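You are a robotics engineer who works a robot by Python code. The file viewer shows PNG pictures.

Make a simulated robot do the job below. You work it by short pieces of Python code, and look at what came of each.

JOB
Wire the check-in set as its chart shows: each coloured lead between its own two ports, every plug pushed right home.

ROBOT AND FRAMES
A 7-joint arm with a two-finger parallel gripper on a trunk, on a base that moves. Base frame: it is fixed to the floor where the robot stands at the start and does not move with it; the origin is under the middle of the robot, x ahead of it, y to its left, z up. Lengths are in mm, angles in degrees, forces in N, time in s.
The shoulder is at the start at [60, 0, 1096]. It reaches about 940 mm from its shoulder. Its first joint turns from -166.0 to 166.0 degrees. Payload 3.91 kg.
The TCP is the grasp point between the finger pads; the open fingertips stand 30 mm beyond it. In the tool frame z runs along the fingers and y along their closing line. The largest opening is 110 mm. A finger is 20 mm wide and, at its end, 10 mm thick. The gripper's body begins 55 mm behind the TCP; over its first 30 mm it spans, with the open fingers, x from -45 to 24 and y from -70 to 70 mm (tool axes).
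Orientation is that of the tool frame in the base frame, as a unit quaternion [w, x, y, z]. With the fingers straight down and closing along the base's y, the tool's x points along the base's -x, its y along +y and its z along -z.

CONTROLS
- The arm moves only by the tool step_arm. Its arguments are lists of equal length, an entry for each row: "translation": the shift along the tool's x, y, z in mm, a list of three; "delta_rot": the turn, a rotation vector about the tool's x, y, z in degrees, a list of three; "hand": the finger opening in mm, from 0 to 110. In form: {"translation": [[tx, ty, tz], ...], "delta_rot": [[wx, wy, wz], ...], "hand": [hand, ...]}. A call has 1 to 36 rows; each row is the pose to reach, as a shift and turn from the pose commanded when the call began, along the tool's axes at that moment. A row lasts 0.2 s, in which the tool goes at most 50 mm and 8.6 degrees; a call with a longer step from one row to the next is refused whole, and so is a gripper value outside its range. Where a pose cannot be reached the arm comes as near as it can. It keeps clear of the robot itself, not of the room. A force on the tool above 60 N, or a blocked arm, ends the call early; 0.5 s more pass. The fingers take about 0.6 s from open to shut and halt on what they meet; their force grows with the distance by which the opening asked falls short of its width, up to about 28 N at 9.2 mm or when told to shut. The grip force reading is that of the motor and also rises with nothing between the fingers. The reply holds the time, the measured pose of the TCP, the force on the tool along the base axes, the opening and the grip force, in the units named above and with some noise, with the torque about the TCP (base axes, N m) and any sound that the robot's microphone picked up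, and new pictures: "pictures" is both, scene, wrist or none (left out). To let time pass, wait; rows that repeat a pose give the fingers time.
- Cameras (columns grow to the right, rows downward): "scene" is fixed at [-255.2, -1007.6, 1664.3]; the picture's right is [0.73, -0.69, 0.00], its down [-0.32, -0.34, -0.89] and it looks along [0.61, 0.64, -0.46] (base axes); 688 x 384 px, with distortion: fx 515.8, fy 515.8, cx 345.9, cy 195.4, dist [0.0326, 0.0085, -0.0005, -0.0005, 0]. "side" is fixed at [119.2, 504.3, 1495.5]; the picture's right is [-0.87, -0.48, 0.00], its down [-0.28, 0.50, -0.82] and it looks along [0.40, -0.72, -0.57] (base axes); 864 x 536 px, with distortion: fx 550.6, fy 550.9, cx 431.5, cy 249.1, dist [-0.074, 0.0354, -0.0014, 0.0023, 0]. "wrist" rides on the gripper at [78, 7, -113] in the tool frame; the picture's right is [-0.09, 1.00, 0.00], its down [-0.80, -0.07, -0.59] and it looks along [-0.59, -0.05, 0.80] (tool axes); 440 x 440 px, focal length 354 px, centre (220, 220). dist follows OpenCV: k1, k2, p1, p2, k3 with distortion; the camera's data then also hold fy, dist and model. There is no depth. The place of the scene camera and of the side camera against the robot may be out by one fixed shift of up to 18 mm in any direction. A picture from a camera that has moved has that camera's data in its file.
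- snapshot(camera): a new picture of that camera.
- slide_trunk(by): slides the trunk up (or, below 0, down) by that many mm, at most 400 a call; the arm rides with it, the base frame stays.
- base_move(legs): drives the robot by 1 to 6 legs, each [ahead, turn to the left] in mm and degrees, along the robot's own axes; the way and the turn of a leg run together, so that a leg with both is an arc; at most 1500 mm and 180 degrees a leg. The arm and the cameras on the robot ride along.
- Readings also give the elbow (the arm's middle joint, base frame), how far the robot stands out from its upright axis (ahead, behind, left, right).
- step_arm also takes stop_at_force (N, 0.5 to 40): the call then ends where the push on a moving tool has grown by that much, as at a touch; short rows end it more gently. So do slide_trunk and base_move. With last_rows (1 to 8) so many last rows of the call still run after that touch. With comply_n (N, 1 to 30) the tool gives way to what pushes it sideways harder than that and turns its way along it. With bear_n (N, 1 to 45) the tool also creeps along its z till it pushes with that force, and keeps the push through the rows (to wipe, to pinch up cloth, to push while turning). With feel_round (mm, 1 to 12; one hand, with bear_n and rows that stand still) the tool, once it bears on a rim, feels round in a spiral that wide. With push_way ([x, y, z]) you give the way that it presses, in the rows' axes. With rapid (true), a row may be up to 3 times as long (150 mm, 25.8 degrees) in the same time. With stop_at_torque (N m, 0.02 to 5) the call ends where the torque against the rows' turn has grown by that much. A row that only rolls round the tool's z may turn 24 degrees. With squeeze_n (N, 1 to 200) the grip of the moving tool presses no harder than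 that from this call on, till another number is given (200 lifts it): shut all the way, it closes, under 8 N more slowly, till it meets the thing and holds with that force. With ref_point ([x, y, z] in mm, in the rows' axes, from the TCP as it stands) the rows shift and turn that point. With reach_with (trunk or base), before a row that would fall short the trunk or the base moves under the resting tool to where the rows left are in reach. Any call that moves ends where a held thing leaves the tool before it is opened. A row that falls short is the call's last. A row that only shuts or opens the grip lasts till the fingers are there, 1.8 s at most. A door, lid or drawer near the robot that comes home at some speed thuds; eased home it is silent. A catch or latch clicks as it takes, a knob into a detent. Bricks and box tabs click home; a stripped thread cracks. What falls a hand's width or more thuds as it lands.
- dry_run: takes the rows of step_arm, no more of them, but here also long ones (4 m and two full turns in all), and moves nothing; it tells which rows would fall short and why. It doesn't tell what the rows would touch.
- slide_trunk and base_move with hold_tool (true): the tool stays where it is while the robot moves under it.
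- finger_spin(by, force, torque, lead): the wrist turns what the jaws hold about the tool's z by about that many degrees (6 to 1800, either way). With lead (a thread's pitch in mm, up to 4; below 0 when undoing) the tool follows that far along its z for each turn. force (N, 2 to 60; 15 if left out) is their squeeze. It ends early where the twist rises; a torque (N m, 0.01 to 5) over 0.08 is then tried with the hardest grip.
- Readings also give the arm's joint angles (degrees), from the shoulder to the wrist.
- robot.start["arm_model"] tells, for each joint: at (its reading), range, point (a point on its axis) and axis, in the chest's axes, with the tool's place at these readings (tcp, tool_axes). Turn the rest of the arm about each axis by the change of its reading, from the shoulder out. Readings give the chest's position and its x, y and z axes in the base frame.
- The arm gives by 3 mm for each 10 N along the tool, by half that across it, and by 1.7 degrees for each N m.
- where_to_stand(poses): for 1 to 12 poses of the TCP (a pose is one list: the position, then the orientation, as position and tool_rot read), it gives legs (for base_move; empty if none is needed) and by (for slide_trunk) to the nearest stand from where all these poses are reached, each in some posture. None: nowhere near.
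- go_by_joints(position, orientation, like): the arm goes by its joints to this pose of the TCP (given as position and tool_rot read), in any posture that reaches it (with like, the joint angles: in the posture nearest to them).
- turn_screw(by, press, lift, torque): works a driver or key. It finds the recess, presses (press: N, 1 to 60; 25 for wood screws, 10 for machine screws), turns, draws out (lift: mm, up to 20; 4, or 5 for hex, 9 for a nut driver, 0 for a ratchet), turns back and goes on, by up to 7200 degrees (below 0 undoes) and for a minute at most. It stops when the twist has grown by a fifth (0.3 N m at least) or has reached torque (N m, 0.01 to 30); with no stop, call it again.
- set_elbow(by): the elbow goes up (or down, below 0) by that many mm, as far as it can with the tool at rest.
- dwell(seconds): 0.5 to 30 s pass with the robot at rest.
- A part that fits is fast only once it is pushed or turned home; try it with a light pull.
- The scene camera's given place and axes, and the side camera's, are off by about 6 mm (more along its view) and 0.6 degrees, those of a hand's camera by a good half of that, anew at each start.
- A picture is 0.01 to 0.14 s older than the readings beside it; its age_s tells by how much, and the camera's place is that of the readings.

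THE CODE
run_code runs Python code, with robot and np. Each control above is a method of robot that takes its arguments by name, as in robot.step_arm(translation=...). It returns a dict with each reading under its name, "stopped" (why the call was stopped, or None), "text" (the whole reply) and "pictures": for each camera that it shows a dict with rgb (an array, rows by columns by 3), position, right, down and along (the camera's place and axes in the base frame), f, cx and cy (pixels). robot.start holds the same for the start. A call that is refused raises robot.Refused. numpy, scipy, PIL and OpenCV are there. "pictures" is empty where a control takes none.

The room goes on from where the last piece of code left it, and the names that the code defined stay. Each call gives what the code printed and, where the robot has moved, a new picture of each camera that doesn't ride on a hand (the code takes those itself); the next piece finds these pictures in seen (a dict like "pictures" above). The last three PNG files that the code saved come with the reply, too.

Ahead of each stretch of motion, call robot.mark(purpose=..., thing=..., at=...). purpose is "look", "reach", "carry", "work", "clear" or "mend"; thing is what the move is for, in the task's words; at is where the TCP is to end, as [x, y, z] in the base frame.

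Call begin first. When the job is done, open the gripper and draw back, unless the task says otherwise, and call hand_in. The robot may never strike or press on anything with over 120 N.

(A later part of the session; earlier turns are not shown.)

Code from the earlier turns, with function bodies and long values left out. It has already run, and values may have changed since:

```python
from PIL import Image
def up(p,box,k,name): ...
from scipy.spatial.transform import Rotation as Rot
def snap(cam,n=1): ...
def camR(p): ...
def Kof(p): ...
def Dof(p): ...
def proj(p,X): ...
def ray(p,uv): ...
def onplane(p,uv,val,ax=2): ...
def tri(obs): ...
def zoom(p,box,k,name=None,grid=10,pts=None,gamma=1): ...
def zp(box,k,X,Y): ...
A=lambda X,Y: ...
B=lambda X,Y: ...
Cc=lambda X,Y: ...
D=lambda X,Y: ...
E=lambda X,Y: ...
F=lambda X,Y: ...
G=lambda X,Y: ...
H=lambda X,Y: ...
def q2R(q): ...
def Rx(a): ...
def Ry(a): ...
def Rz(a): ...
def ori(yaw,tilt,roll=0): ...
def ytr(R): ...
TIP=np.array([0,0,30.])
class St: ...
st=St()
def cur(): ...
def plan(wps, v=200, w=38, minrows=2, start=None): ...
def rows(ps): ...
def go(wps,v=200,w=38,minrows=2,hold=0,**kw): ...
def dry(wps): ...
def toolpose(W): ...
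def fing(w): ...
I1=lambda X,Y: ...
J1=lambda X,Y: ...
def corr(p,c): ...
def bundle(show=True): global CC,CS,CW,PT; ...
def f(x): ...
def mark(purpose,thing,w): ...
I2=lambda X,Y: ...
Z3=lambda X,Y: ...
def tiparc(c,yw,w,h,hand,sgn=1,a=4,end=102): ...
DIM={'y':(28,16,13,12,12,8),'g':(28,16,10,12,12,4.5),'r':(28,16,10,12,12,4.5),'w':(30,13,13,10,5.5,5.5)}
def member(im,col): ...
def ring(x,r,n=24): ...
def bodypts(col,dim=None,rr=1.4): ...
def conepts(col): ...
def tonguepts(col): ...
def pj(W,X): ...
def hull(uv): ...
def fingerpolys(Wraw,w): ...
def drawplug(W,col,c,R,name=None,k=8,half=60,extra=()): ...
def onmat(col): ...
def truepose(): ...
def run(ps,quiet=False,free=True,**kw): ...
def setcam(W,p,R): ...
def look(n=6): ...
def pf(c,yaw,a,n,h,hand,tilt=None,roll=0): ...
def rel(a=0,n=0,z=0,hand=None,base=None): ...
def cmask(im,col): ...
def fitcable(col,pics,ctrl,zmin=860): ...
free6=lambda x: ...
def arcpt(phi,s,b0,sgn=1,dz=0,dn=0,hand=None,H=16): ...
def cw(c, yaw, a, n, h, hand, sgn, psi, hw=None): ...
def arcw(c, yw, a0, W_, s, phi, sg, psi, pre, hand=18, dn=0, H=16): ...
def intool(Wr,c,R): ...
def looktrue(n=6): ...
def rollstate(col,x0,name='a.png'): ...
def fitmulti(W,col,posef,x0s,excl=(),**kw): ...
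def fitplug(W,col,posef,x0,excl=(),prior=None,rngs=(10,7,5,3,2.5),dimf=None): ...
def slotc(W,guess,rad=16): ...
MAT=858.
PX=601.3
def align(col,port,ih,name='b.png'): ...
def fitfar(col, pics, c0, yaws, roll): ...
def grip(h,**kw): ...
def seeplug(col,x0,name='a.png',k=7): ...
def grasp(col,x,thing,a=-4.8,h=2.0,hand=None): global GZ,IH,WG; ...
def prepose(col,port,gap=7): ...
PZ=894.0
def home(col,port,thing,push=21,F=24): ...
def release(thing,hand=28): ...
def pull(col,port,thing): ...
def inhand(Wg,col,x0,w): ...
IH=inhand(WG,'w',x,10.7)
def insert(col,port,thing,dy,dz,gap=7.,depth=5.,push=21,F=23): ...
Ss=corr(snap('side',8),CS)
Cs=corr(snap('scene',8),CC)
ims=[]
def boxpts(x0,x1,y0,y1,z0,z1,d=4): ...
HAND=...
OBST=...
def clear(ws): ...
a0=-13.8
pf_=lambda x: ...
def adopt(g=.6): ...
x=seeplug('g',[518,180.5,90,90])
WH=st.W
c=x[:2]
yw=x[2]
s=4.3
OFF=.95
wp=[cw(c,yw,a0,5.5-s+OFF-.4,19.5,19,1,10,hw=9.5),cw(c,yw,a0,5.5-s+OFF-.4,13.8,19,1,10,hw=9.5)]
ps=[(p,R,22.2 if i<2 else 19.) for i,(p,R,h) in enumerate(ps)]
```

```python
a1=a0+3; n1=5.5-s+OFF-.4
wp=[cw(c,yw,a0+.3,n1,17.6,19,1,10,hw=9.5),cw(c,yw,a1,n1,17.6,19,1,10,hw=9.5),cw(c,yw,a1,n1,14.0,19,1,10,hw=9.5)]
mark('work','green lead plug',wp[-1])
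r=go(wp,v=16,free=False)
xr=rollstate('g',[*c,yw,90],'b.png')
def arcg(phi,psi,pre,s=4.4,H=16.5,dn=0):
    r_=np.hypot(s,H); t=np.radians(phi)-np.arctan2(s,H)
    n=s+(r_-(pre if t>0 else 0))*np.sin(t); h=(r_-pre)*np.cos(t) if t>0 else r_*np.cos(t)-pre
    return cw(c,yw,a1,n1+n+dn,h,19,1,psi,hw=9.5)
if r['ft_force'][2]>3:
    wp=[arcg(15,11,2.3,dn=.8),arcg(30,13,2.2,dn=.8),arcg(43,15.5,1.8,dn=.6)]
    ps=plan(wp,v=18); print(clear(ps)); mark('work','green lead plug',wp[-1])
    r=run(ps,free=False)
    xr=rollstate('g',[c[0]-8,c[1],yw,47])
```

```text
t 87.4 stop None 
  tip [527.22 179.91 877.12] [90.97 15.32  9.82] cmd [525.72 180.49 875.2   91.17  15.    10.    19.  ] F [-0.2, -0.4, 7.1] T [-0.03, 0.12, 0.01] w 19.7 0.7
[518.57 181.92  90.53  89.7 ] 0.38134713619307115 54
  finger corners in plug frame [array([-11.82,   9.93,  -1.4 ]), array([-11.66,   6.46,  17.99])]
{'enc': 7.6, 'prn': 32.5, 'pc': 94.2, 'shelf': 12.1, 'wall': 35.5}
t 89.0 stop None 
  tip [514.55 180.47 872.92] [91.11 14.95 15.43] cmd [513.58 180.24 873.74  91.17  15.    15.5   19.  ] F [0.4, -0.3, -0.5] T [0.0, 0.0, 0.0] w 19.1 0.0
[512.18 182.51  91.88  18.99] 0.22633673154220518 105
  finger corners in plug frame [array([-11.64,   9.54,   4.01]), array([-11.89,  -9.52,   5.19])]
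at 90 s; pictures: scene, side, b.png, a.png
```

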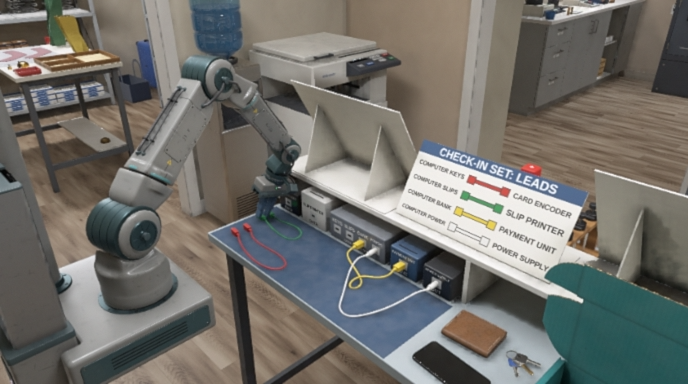

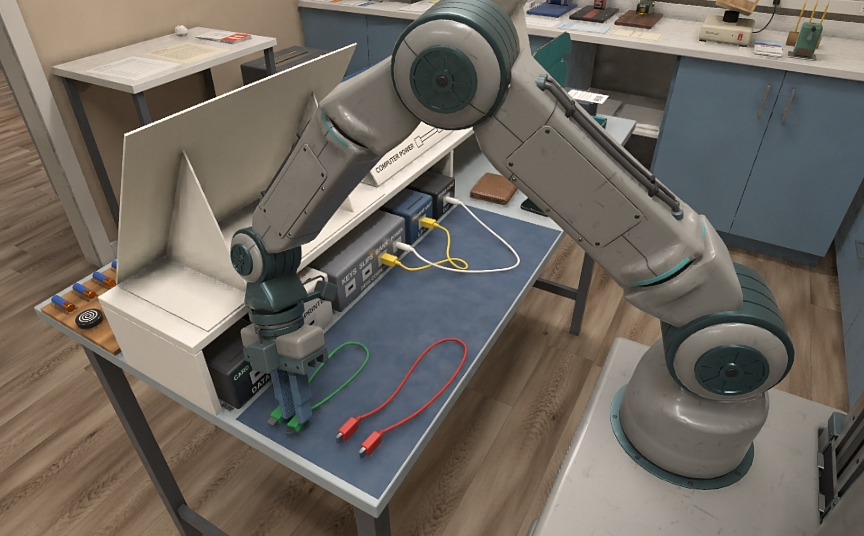

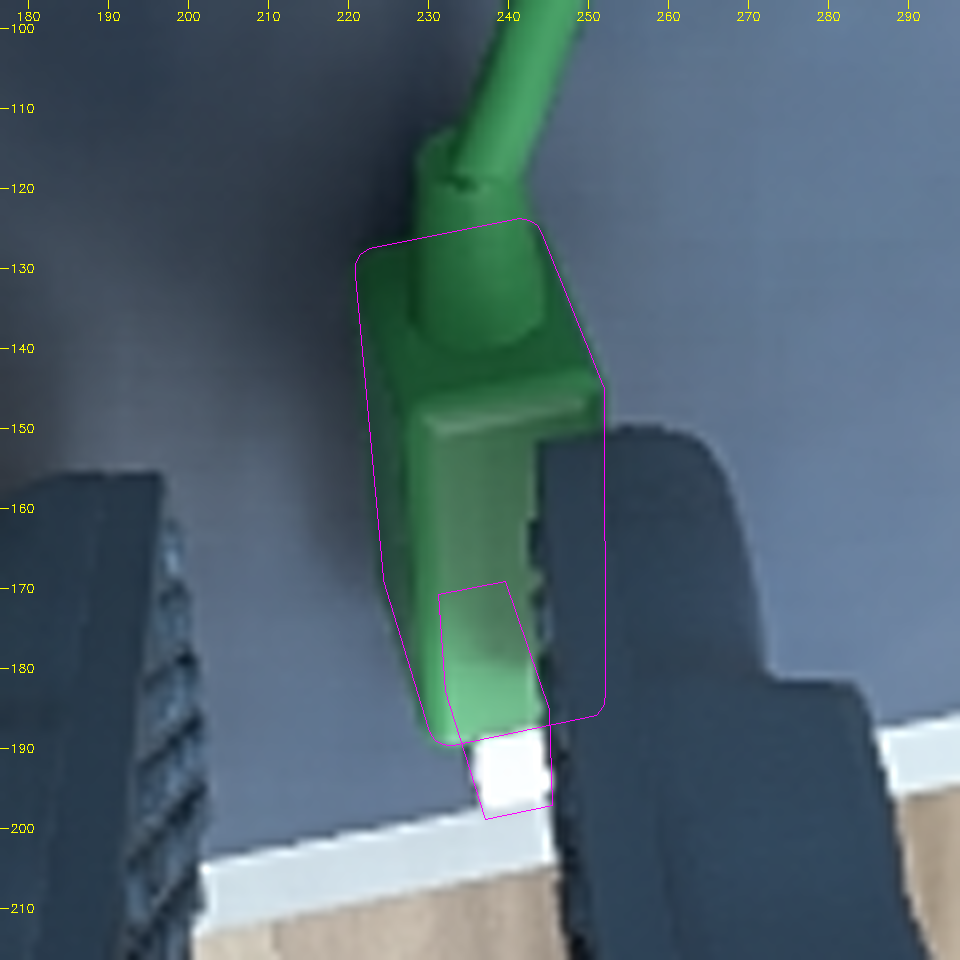

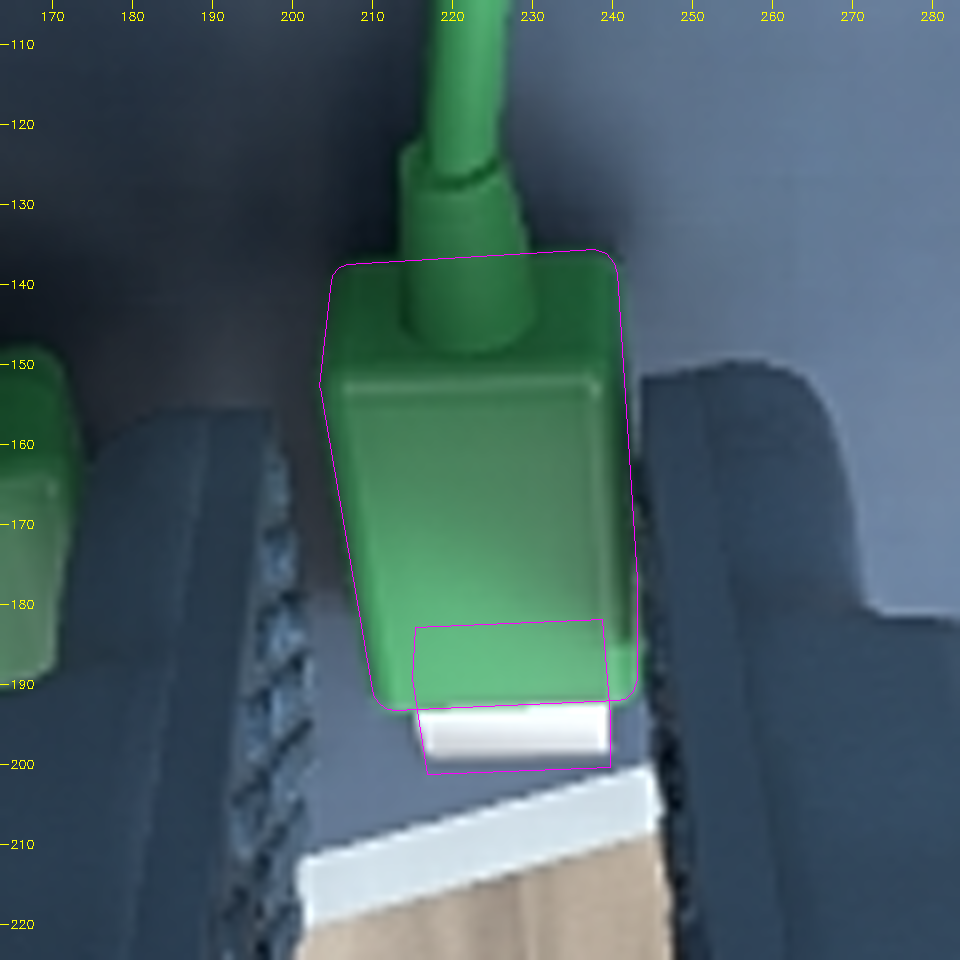

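```python
st.p=st.p+.6*(st.tp-st.p)
c=[509.6,182.5]; yw=91.5
w1=pf(c,yw,-2.3,-1.2,6,19,roll=8); w2=pf(c,yw,-4.3,.6,1.3,19)
mark('reach','green lead plug',w2)
ps=plan([w1,w2],v=22,w=24); print(clear(ps))
r=run(ps)
xr=rollstate('g',[*c,yw,3]); zoom(snap('side',3),(230,300,400,460),7,'b.png')
```

```text
{'enc': 10.6, 'prn': 33.1, 'pc': 95.7, 'shelf': 16.0, 'wall': 39.1}
t 91.2 stop None 
  tip [509.52 178.42 864.93] [91.13 15.19  0.12] cmd [509.11 178.19 864.19  91.5   15.     0.    19.  ] F [0.2, 0.1, -0.5] T [-0.01, 0.01, 0.01] w 19.1 0.0
[510.86 183.64  90.78   4.11] 0.25306617390707503 71
  finger corners in plug frame [array([-14.91,  10.74,  -2.73]), array([-14.79,  -8.31,  -1.4 ])]
at 91 s; pictures: scene, side, a.png, b.png
```

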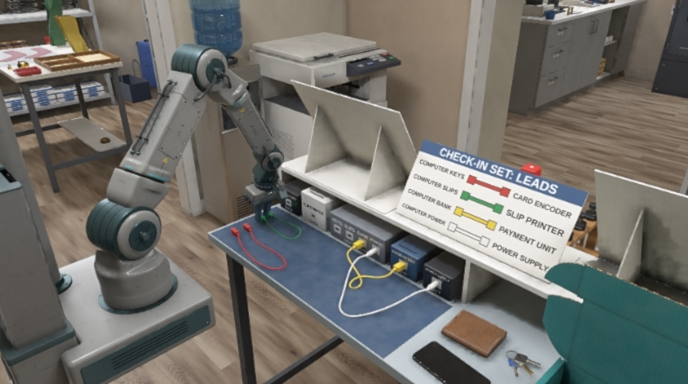

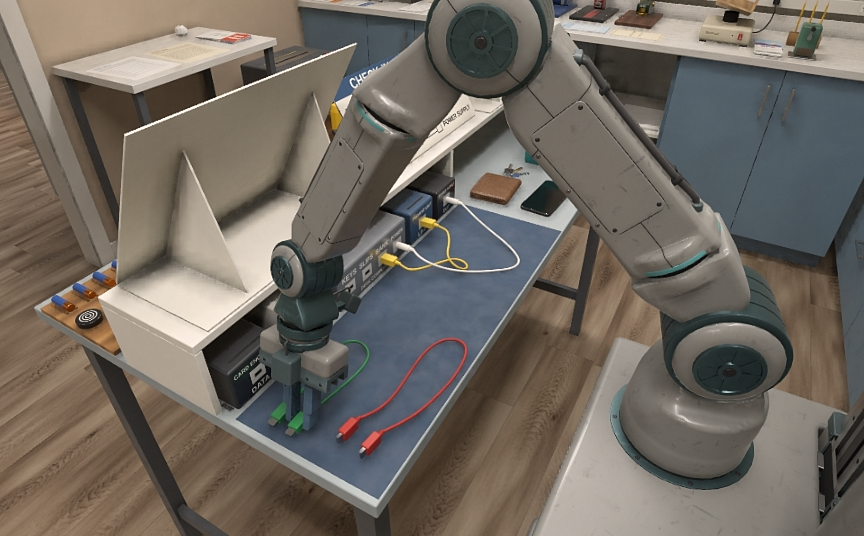

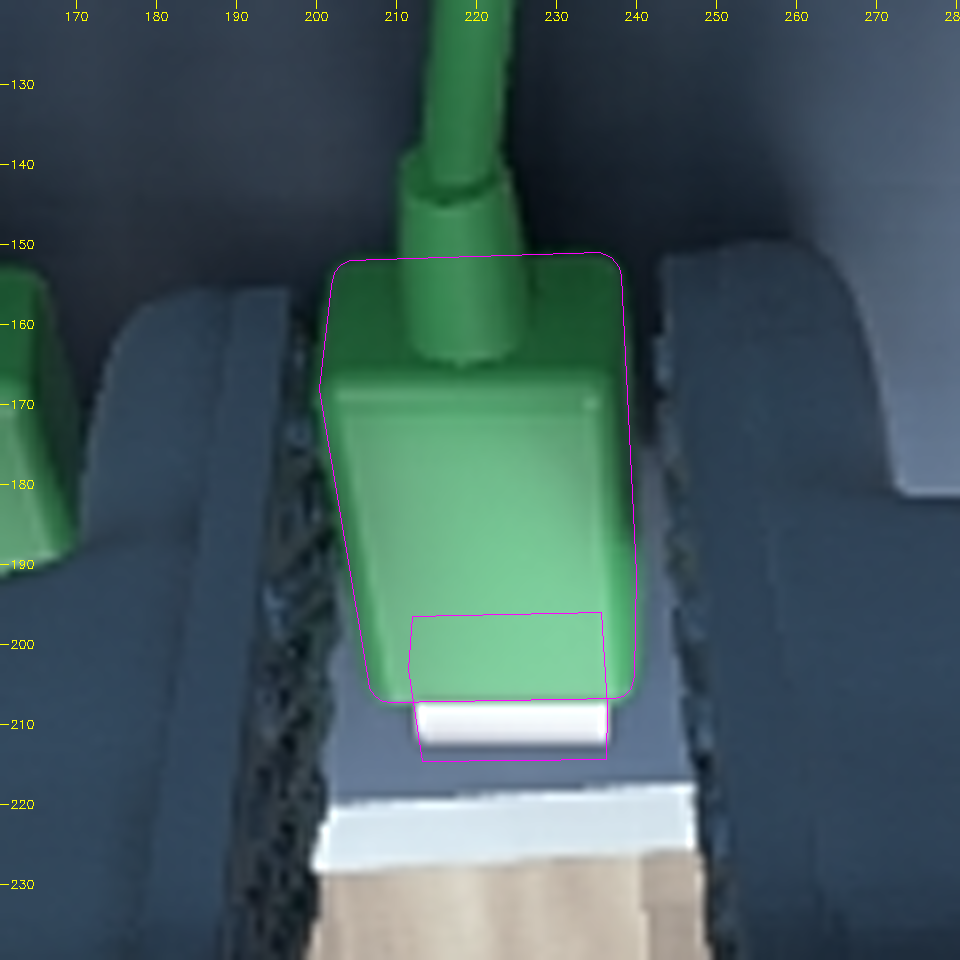

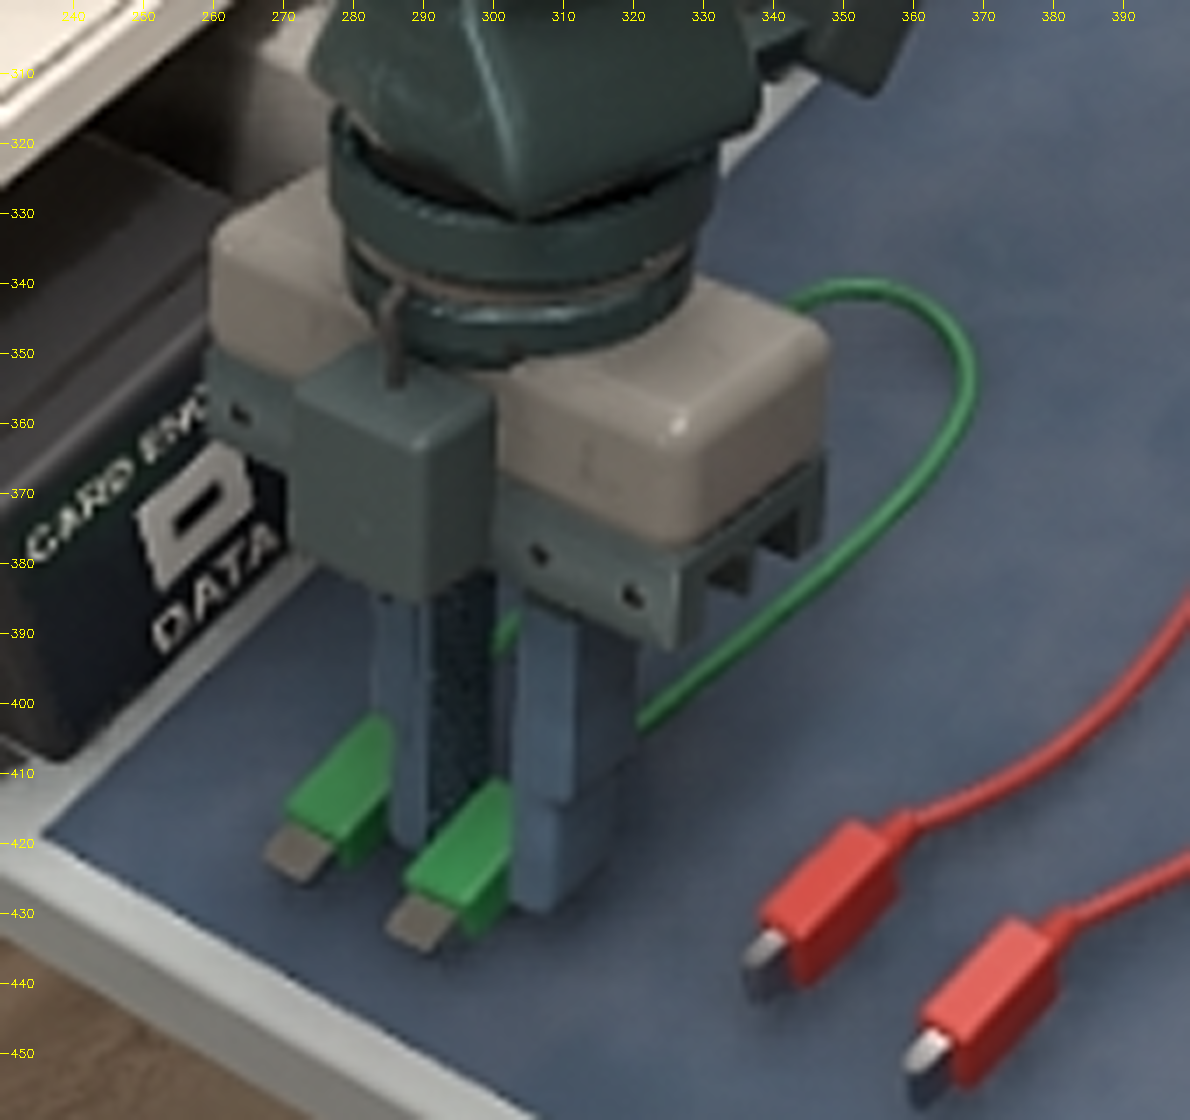

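```python
Wr=look(); x,e,n=fitmulti(corr(Wr,CW),'g',lambda x:onmat('g')([*x,0]),[[544.5,182,y] for y in(84,90,96)],fingerpolys(Wr,19)); print(x,e,n)
drawplug(corr(Wr,CW),'g',*onmat('g')([*x,0]),'b.png',k=6)
g2=xr.copy(); c=x[:2]; yw=x[2]
wp=[rel(0,-.5,13),pf(c,yw,-4.5,12,18,19),pf(c,yw,-4.5,.95,15,22.5)]
ps=plan(wp,v=70); ps=[(p,R,22.5 if i>1 else 19.) for i,(p,R,h) in enumerate(ps)]
print(clear(ps),clear([pf(c,yw,-4.5,.95,1.2,22)]))
if e<.6 and abs(yw-90)<10:
    mark('reach','green lead plug',wp[-1]); r=run(ps)
    x=seeplug('g',[*c,yw,0])
```

```text
[543.22 182.4   90.91] 0.2622700431110975 61
{'enc': 19.8, 'prn': 35.5, 'pc': 94.5, 'shelf': 14.8, 'wall': 36.6} {'enc': 6.0, 'prn': 31.9, 'pc': 90.0, 'shelf': 15.0, 'wall': 36.6}
t 92.5 stop None 
  tip [542.8  178.09 878.65] [90.67 15.23  0.05] cmd [542.34 177.89 877.89  90.91  15.     0.    22.5 ] F [1.0, 0.0, 0.1] T [0.02, 0.0, -0.01] w 22.1 0.1
plug [543.38 181.78  91.03   2.71] 0.31088942599112335 101
at 93 s; pictures: scene, side, b.png, a.png
```

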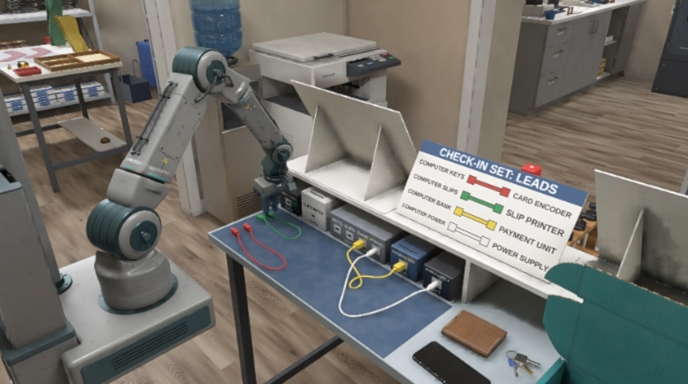

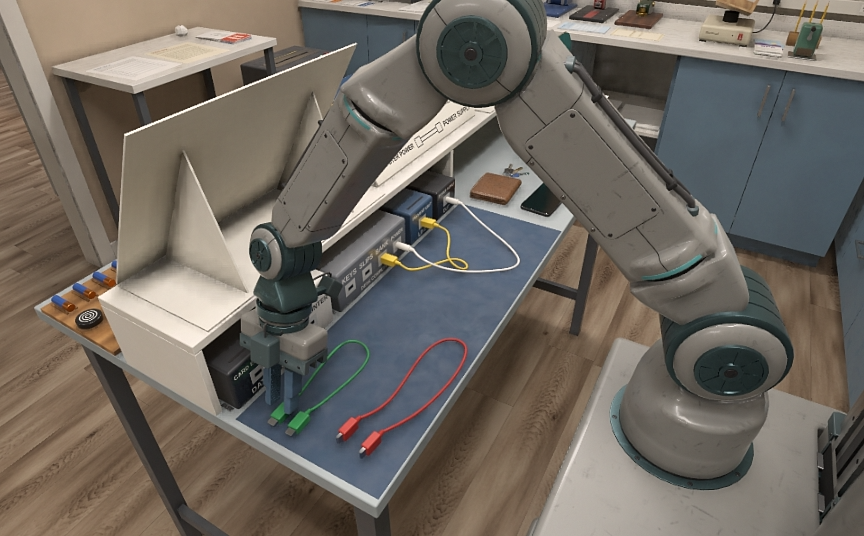

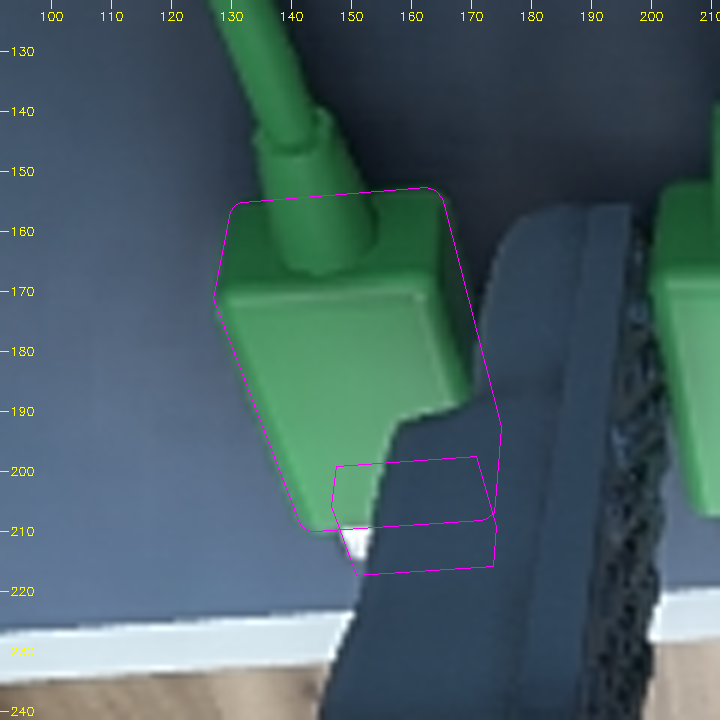

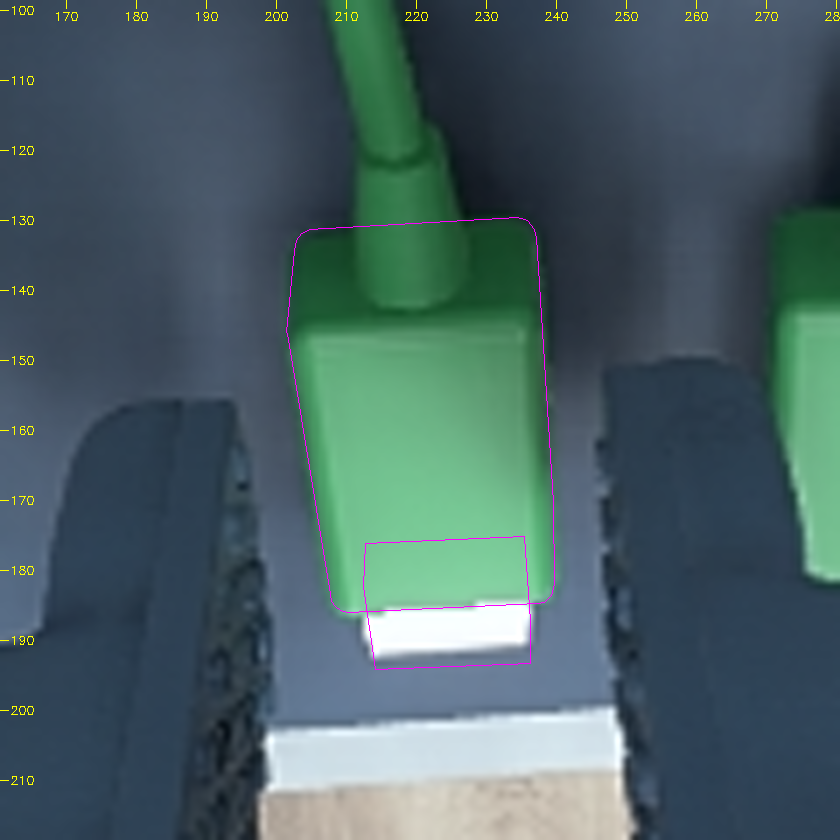

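```python
DIM['g']=DIM['r']=(27.4,16.5,11.4,10,12,4.5)
r=grasp('g',x,'green lead plug',a=-4.3,h=1.2)
if 14.5<r['grip_width']<17.5:
    w=prepose('g','slips'); b0=cur()
    wp=[[b0[0]-4,b0[1]-14,888,86,15,0,0],[538,50,902,55,15,0,0],[548,-70,899,16,15,0,0],[558,-110,895,2,15,0,0],w]
    ps=plan(wp,v=130); print(clear(ps))
    mark('carry','green lead plug to computer SLIPS port',wp[-1])
    r=run(ps); adopt(.3)
    Wb,tip=align('g','slips',IH); zoom(snap('side',3),(260,240,480,460),6,'c.png')
```

```text
t 93.9 stop None 
  tip [542.37 177.27 864.15] [91.13 15.11  0.06] cmd [542.56 177.46 864.09  91.03  15.     0.     0.  ] F [-0.7, 0.0, -0.4] T [0.01, 0.01, -0.01] w 15.9 28.0
in hand [5.05] 0.32584235909672893 67 [-4.77 -0.95 31.71]
{'enc': 16.1, 'prn': 18.1, 'pc': 50.9, 'shelf': 17.3, 'wall': 42.7}
t 97.3 stop None 
  tip [ 564.14 -115.2   893.72] [-0.08 15.16 -0.09] cmd [ 565.55 -114.78  894.42   -0.     15.      0.      0.  ] F [-0.9, 0.2, -0.6] T [0.01, -0.01, 0.0] w 15.8 28.0
tongue tip [ 593.47 -115.98  893.62] port [ 601.3  -115.73  894.08]
at 97 s; pictures: scene, side, b.png, c.png
```

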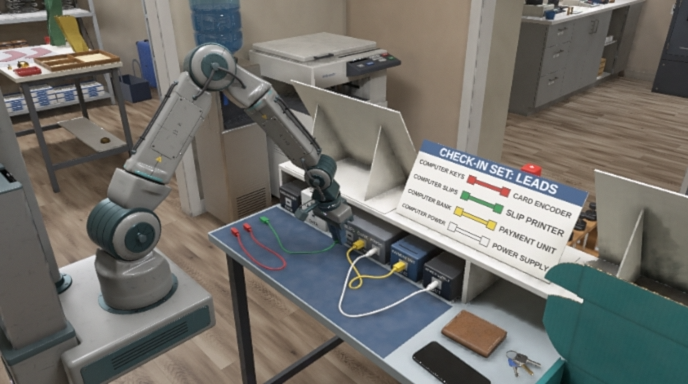

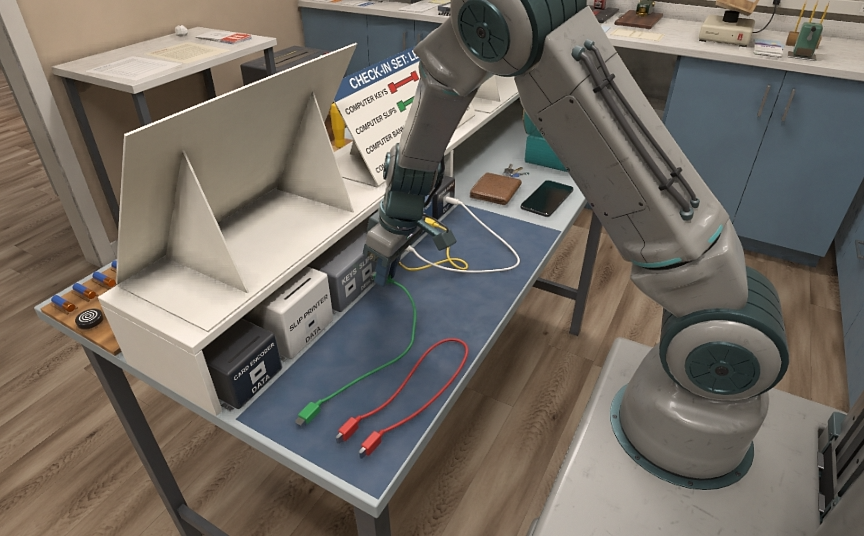

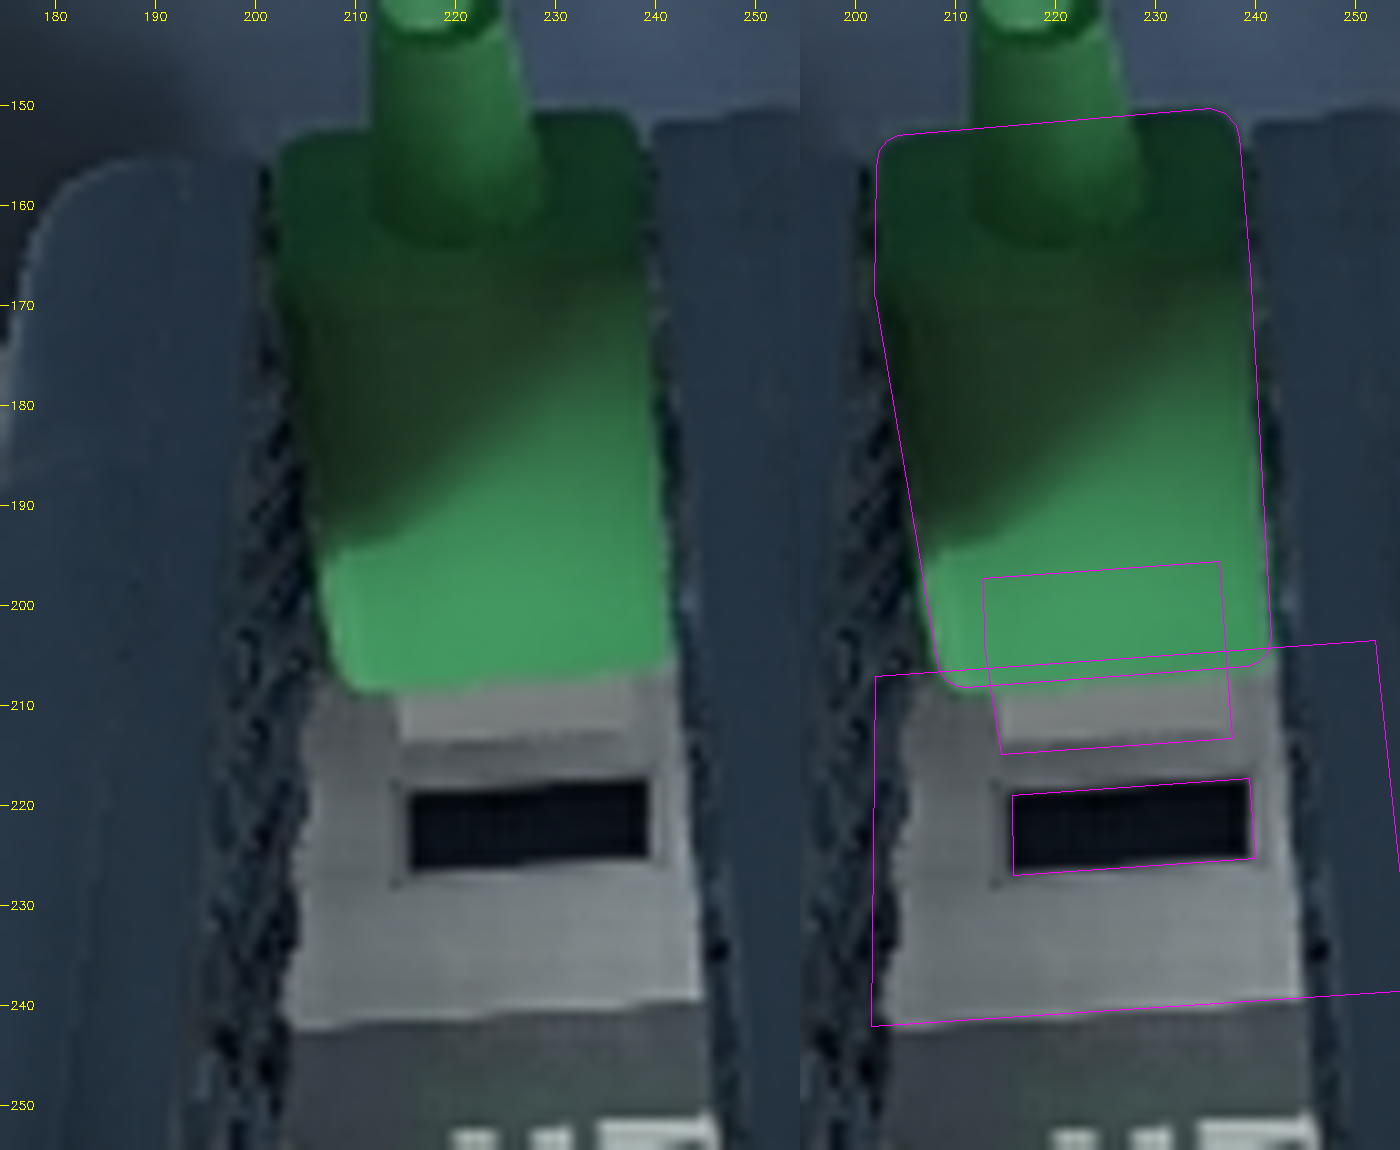

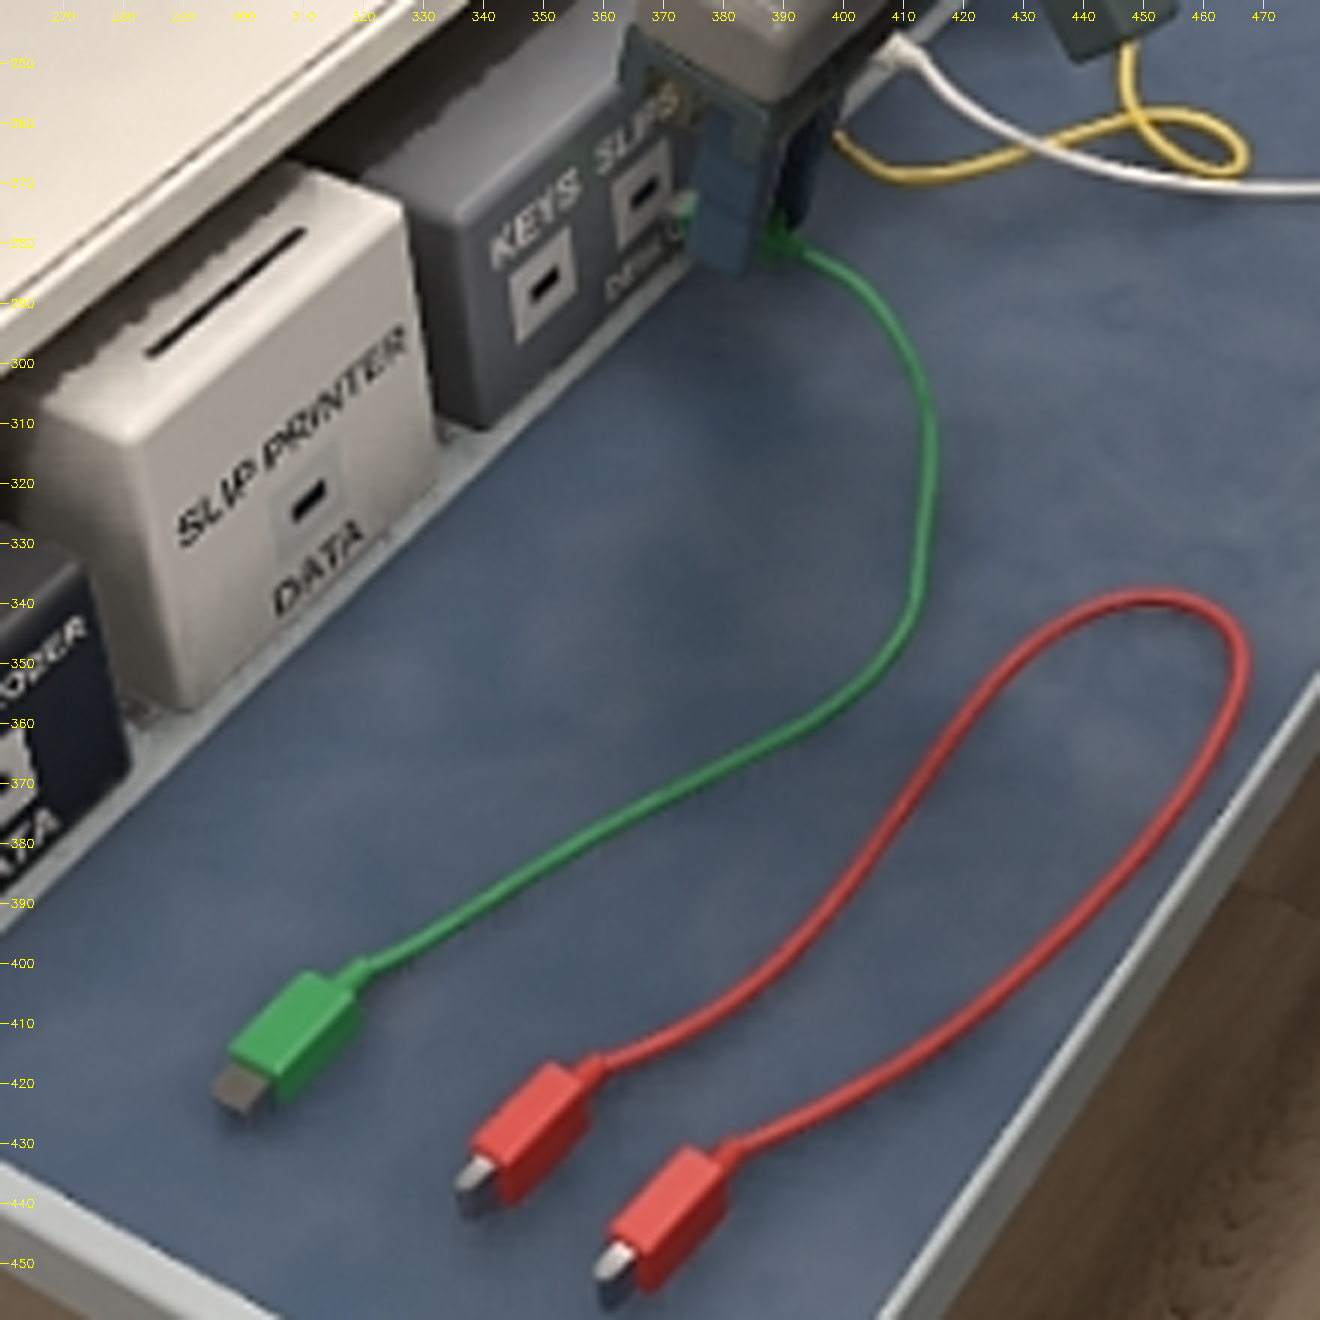

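```python
insert('g','slips','green lead plug into computer SLIPS port',0.1,0.4,gap=8,push=19,F=22)
Ss=corr(snap('side',6),CS); Cs=corr(snap('scene',6),CC); xs=fitfar('g',[Ss,Cs],onplane(Ss,(308,411),863.7),[82,90],0)
```

```text
t 98.8 stop None 
  tip [ 575.75 -114.82  893.49] [ 0.01 15.   -0.02] cmd [ 577.72 -114.92  894.41   -0.04   15.07   -0.04    0.  ] F [-3.8, -0.3, 0.1] T [-0.03, 0.1, 0.01] w 15.8 27.6
t 100.7 stop stopped in row 7: the force on the tool changed by as much as was asked; the commanded pose now lies on the row's line, as far along as the tool got 
  tip [ 582.3 -114.8  894.3] [-0.09 13.98  0.26] cmd [ 596.72 -115.    894.43   -0.04   15.07   -0.04    0.  ] F [-6.7, 0.5, 2.3] T [0.03, 0.13, 0.0] w 15.8 27.6
    {'heard': 'snap'}
tongue tip [ 611.6  -115.92  894.06] port [ 601.3  -115.73  894.08]
t 101.4 stop None 
  tip [ 582.39 -114.99  893.12] [-0.09 15.37 -0.11] cmd [ 577.85 -114.94  894.44   -0.04   15.07   -0.04    0.  ] F [4.0, -1.9, 2.1] T [-0.04, -0.16, -0.03] w 15.8 28.1
tongue tip [ 606.6  -115.91  894.06] port [ 601.3  -115.73  894.08]
[507.3  159.97  88.18] 0.16367440668122935 32
[508.12 163.18  83.65] 0.37706302791283547 14
at 102 s; pictures: scene, side, a.png, b.png
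```

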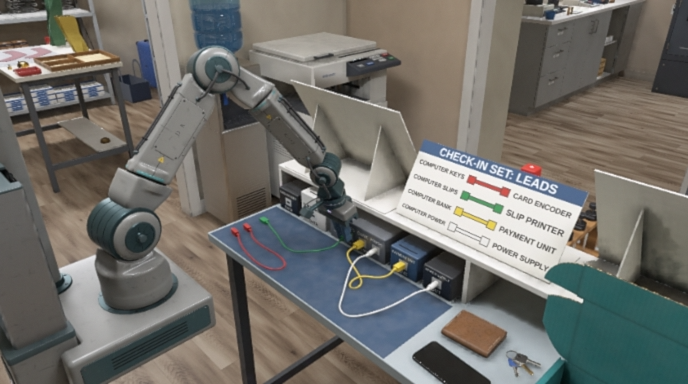

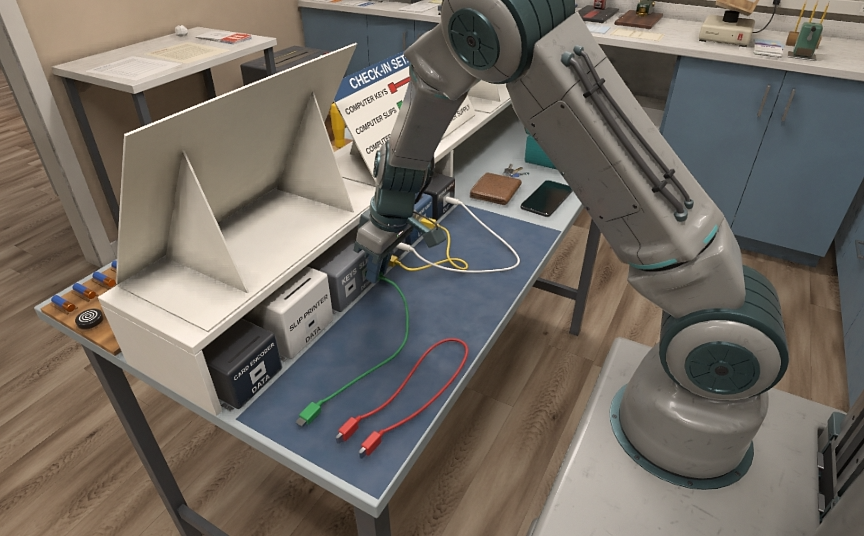

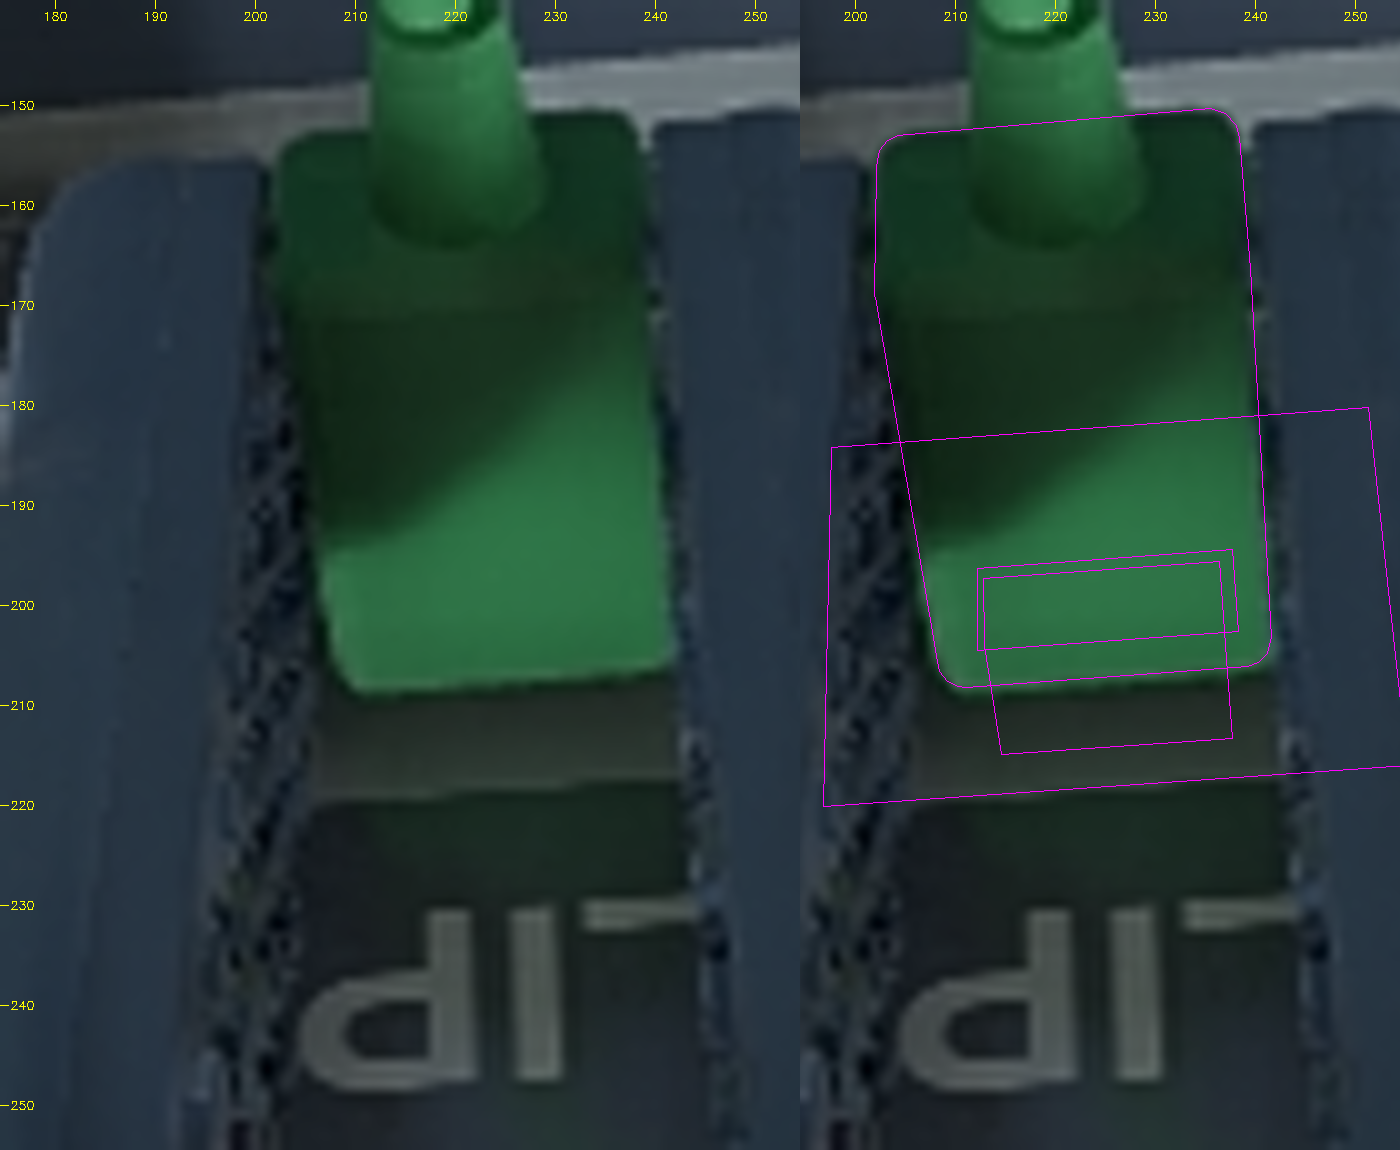

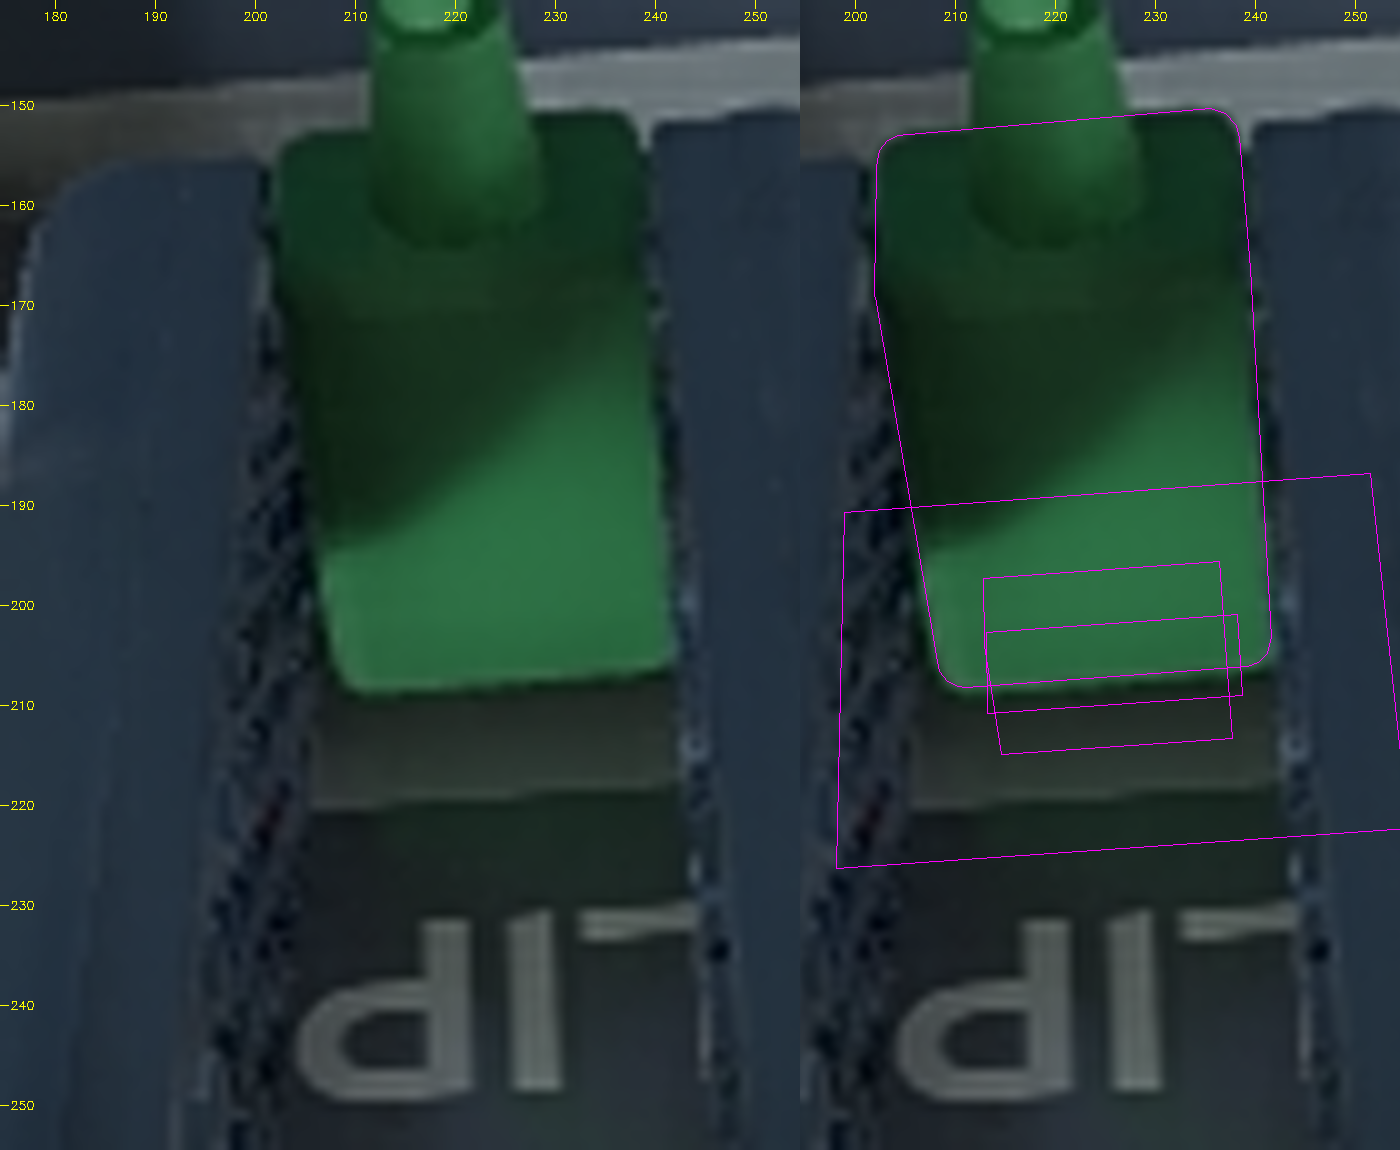

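```python
release('green lead plug',27)
c=[509.5,162]; yw=87
wp=[[535,-50,922,20,15,0,27],pf(c,yw,-18,-1,38,27),pf(c,yw,-5,.9,16,27)]
ps=plan(wp,v=170); print(clear(ps)); mark('reach','second green lead plug',wp[-1])
r=run(ps); adopt(.3)
x=seeplug('g',[*c,yw,0])
if np.hypot(*(x[:2]-c))<6 and abs(x[2]-yw)<8 and abs(x[3])<8:
    r=grasp('g',x,'second green lead plug',a=-4.3,h=1.2)
    if 14.5<r['grip_width']<17.5:
        w=prepose('g','prn'); b0=cur()
        wp=[[b0[0]+6,b0[1]-8,886,78,15,0,0],[540,90,897,35,15,0,0],[557,46,895,4,15,0,0],w]
        ps=plan(wp,v=120); print(clear(ps))
        mark('carry','second green lead plug to slip printer port',wp[-1])
        r=run(ps); adopt(.3)
        Wb,tip=align('g','prn',IH); zoom(snap('side',3),(260,240,480,460),6,'c.png')
```

```text
t 103.3 stop None 
  tip [ 573.48 -114.75  913.51] [-0.24 15.06  0.19] cmd [ 573.17 -114.94  914.03   -0.04   15.07   -0.04   27.  ] F [-0.1, 0.5, 0.4] T [-0.01, 0.02, -0.01] w 26.9 0.0
{'enc': 41.7, 'prn': 37.4, 'pc': 69.8, 'shelf': 27.3, 'wall': 76.2}
t 107.2 stop None 
  tip [508.51 157.48 877.16] [87.08 14.71 -0.19] cmd [508.34 157.05 878.89  87.    15.     0.    27.  ] F [0.0, -0.1, 0.3] T [0.03, -0.02, 0.0] w 26.9 0.2
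plug [508.49 162.78  87.4    3.15] 0.28341832666904354 101
t 108.5 stop None 
  tip [507.6  158.37 863.27] [87.66 15.05  0.17] cmd [507.39 158.53 864.09  87.4   15.     0.     0.  ] F [-0.7, -0.5, -0.4] T [-0.03, -0.02, 0.01] w 15.9 28.2
in hand [5.49] 0.2846994148502279 66 [-5.28 -0.95 31.48]
{'enc': 39.6, 'prn': 33.2, 'pc': 56.7, 'shelf': 28.4, 'wall': 77.9}
t 111.5 stop None 
  tip [565.31  39.6  895.09] [ 0.02 15.12 -0.07] cmd [565.11  40.16 894.06  -0.    15.     0.     0.  ] F [-0.4, -0.2, 0.2] T [-0.03, -0.03, 0.01] w 15.8 28.4
tongue tip [594.41  38.89 894.62] port [601.3   39.21 894.08]
at 112 s; pictures: scene, side, a.png, b.png, c.png
```

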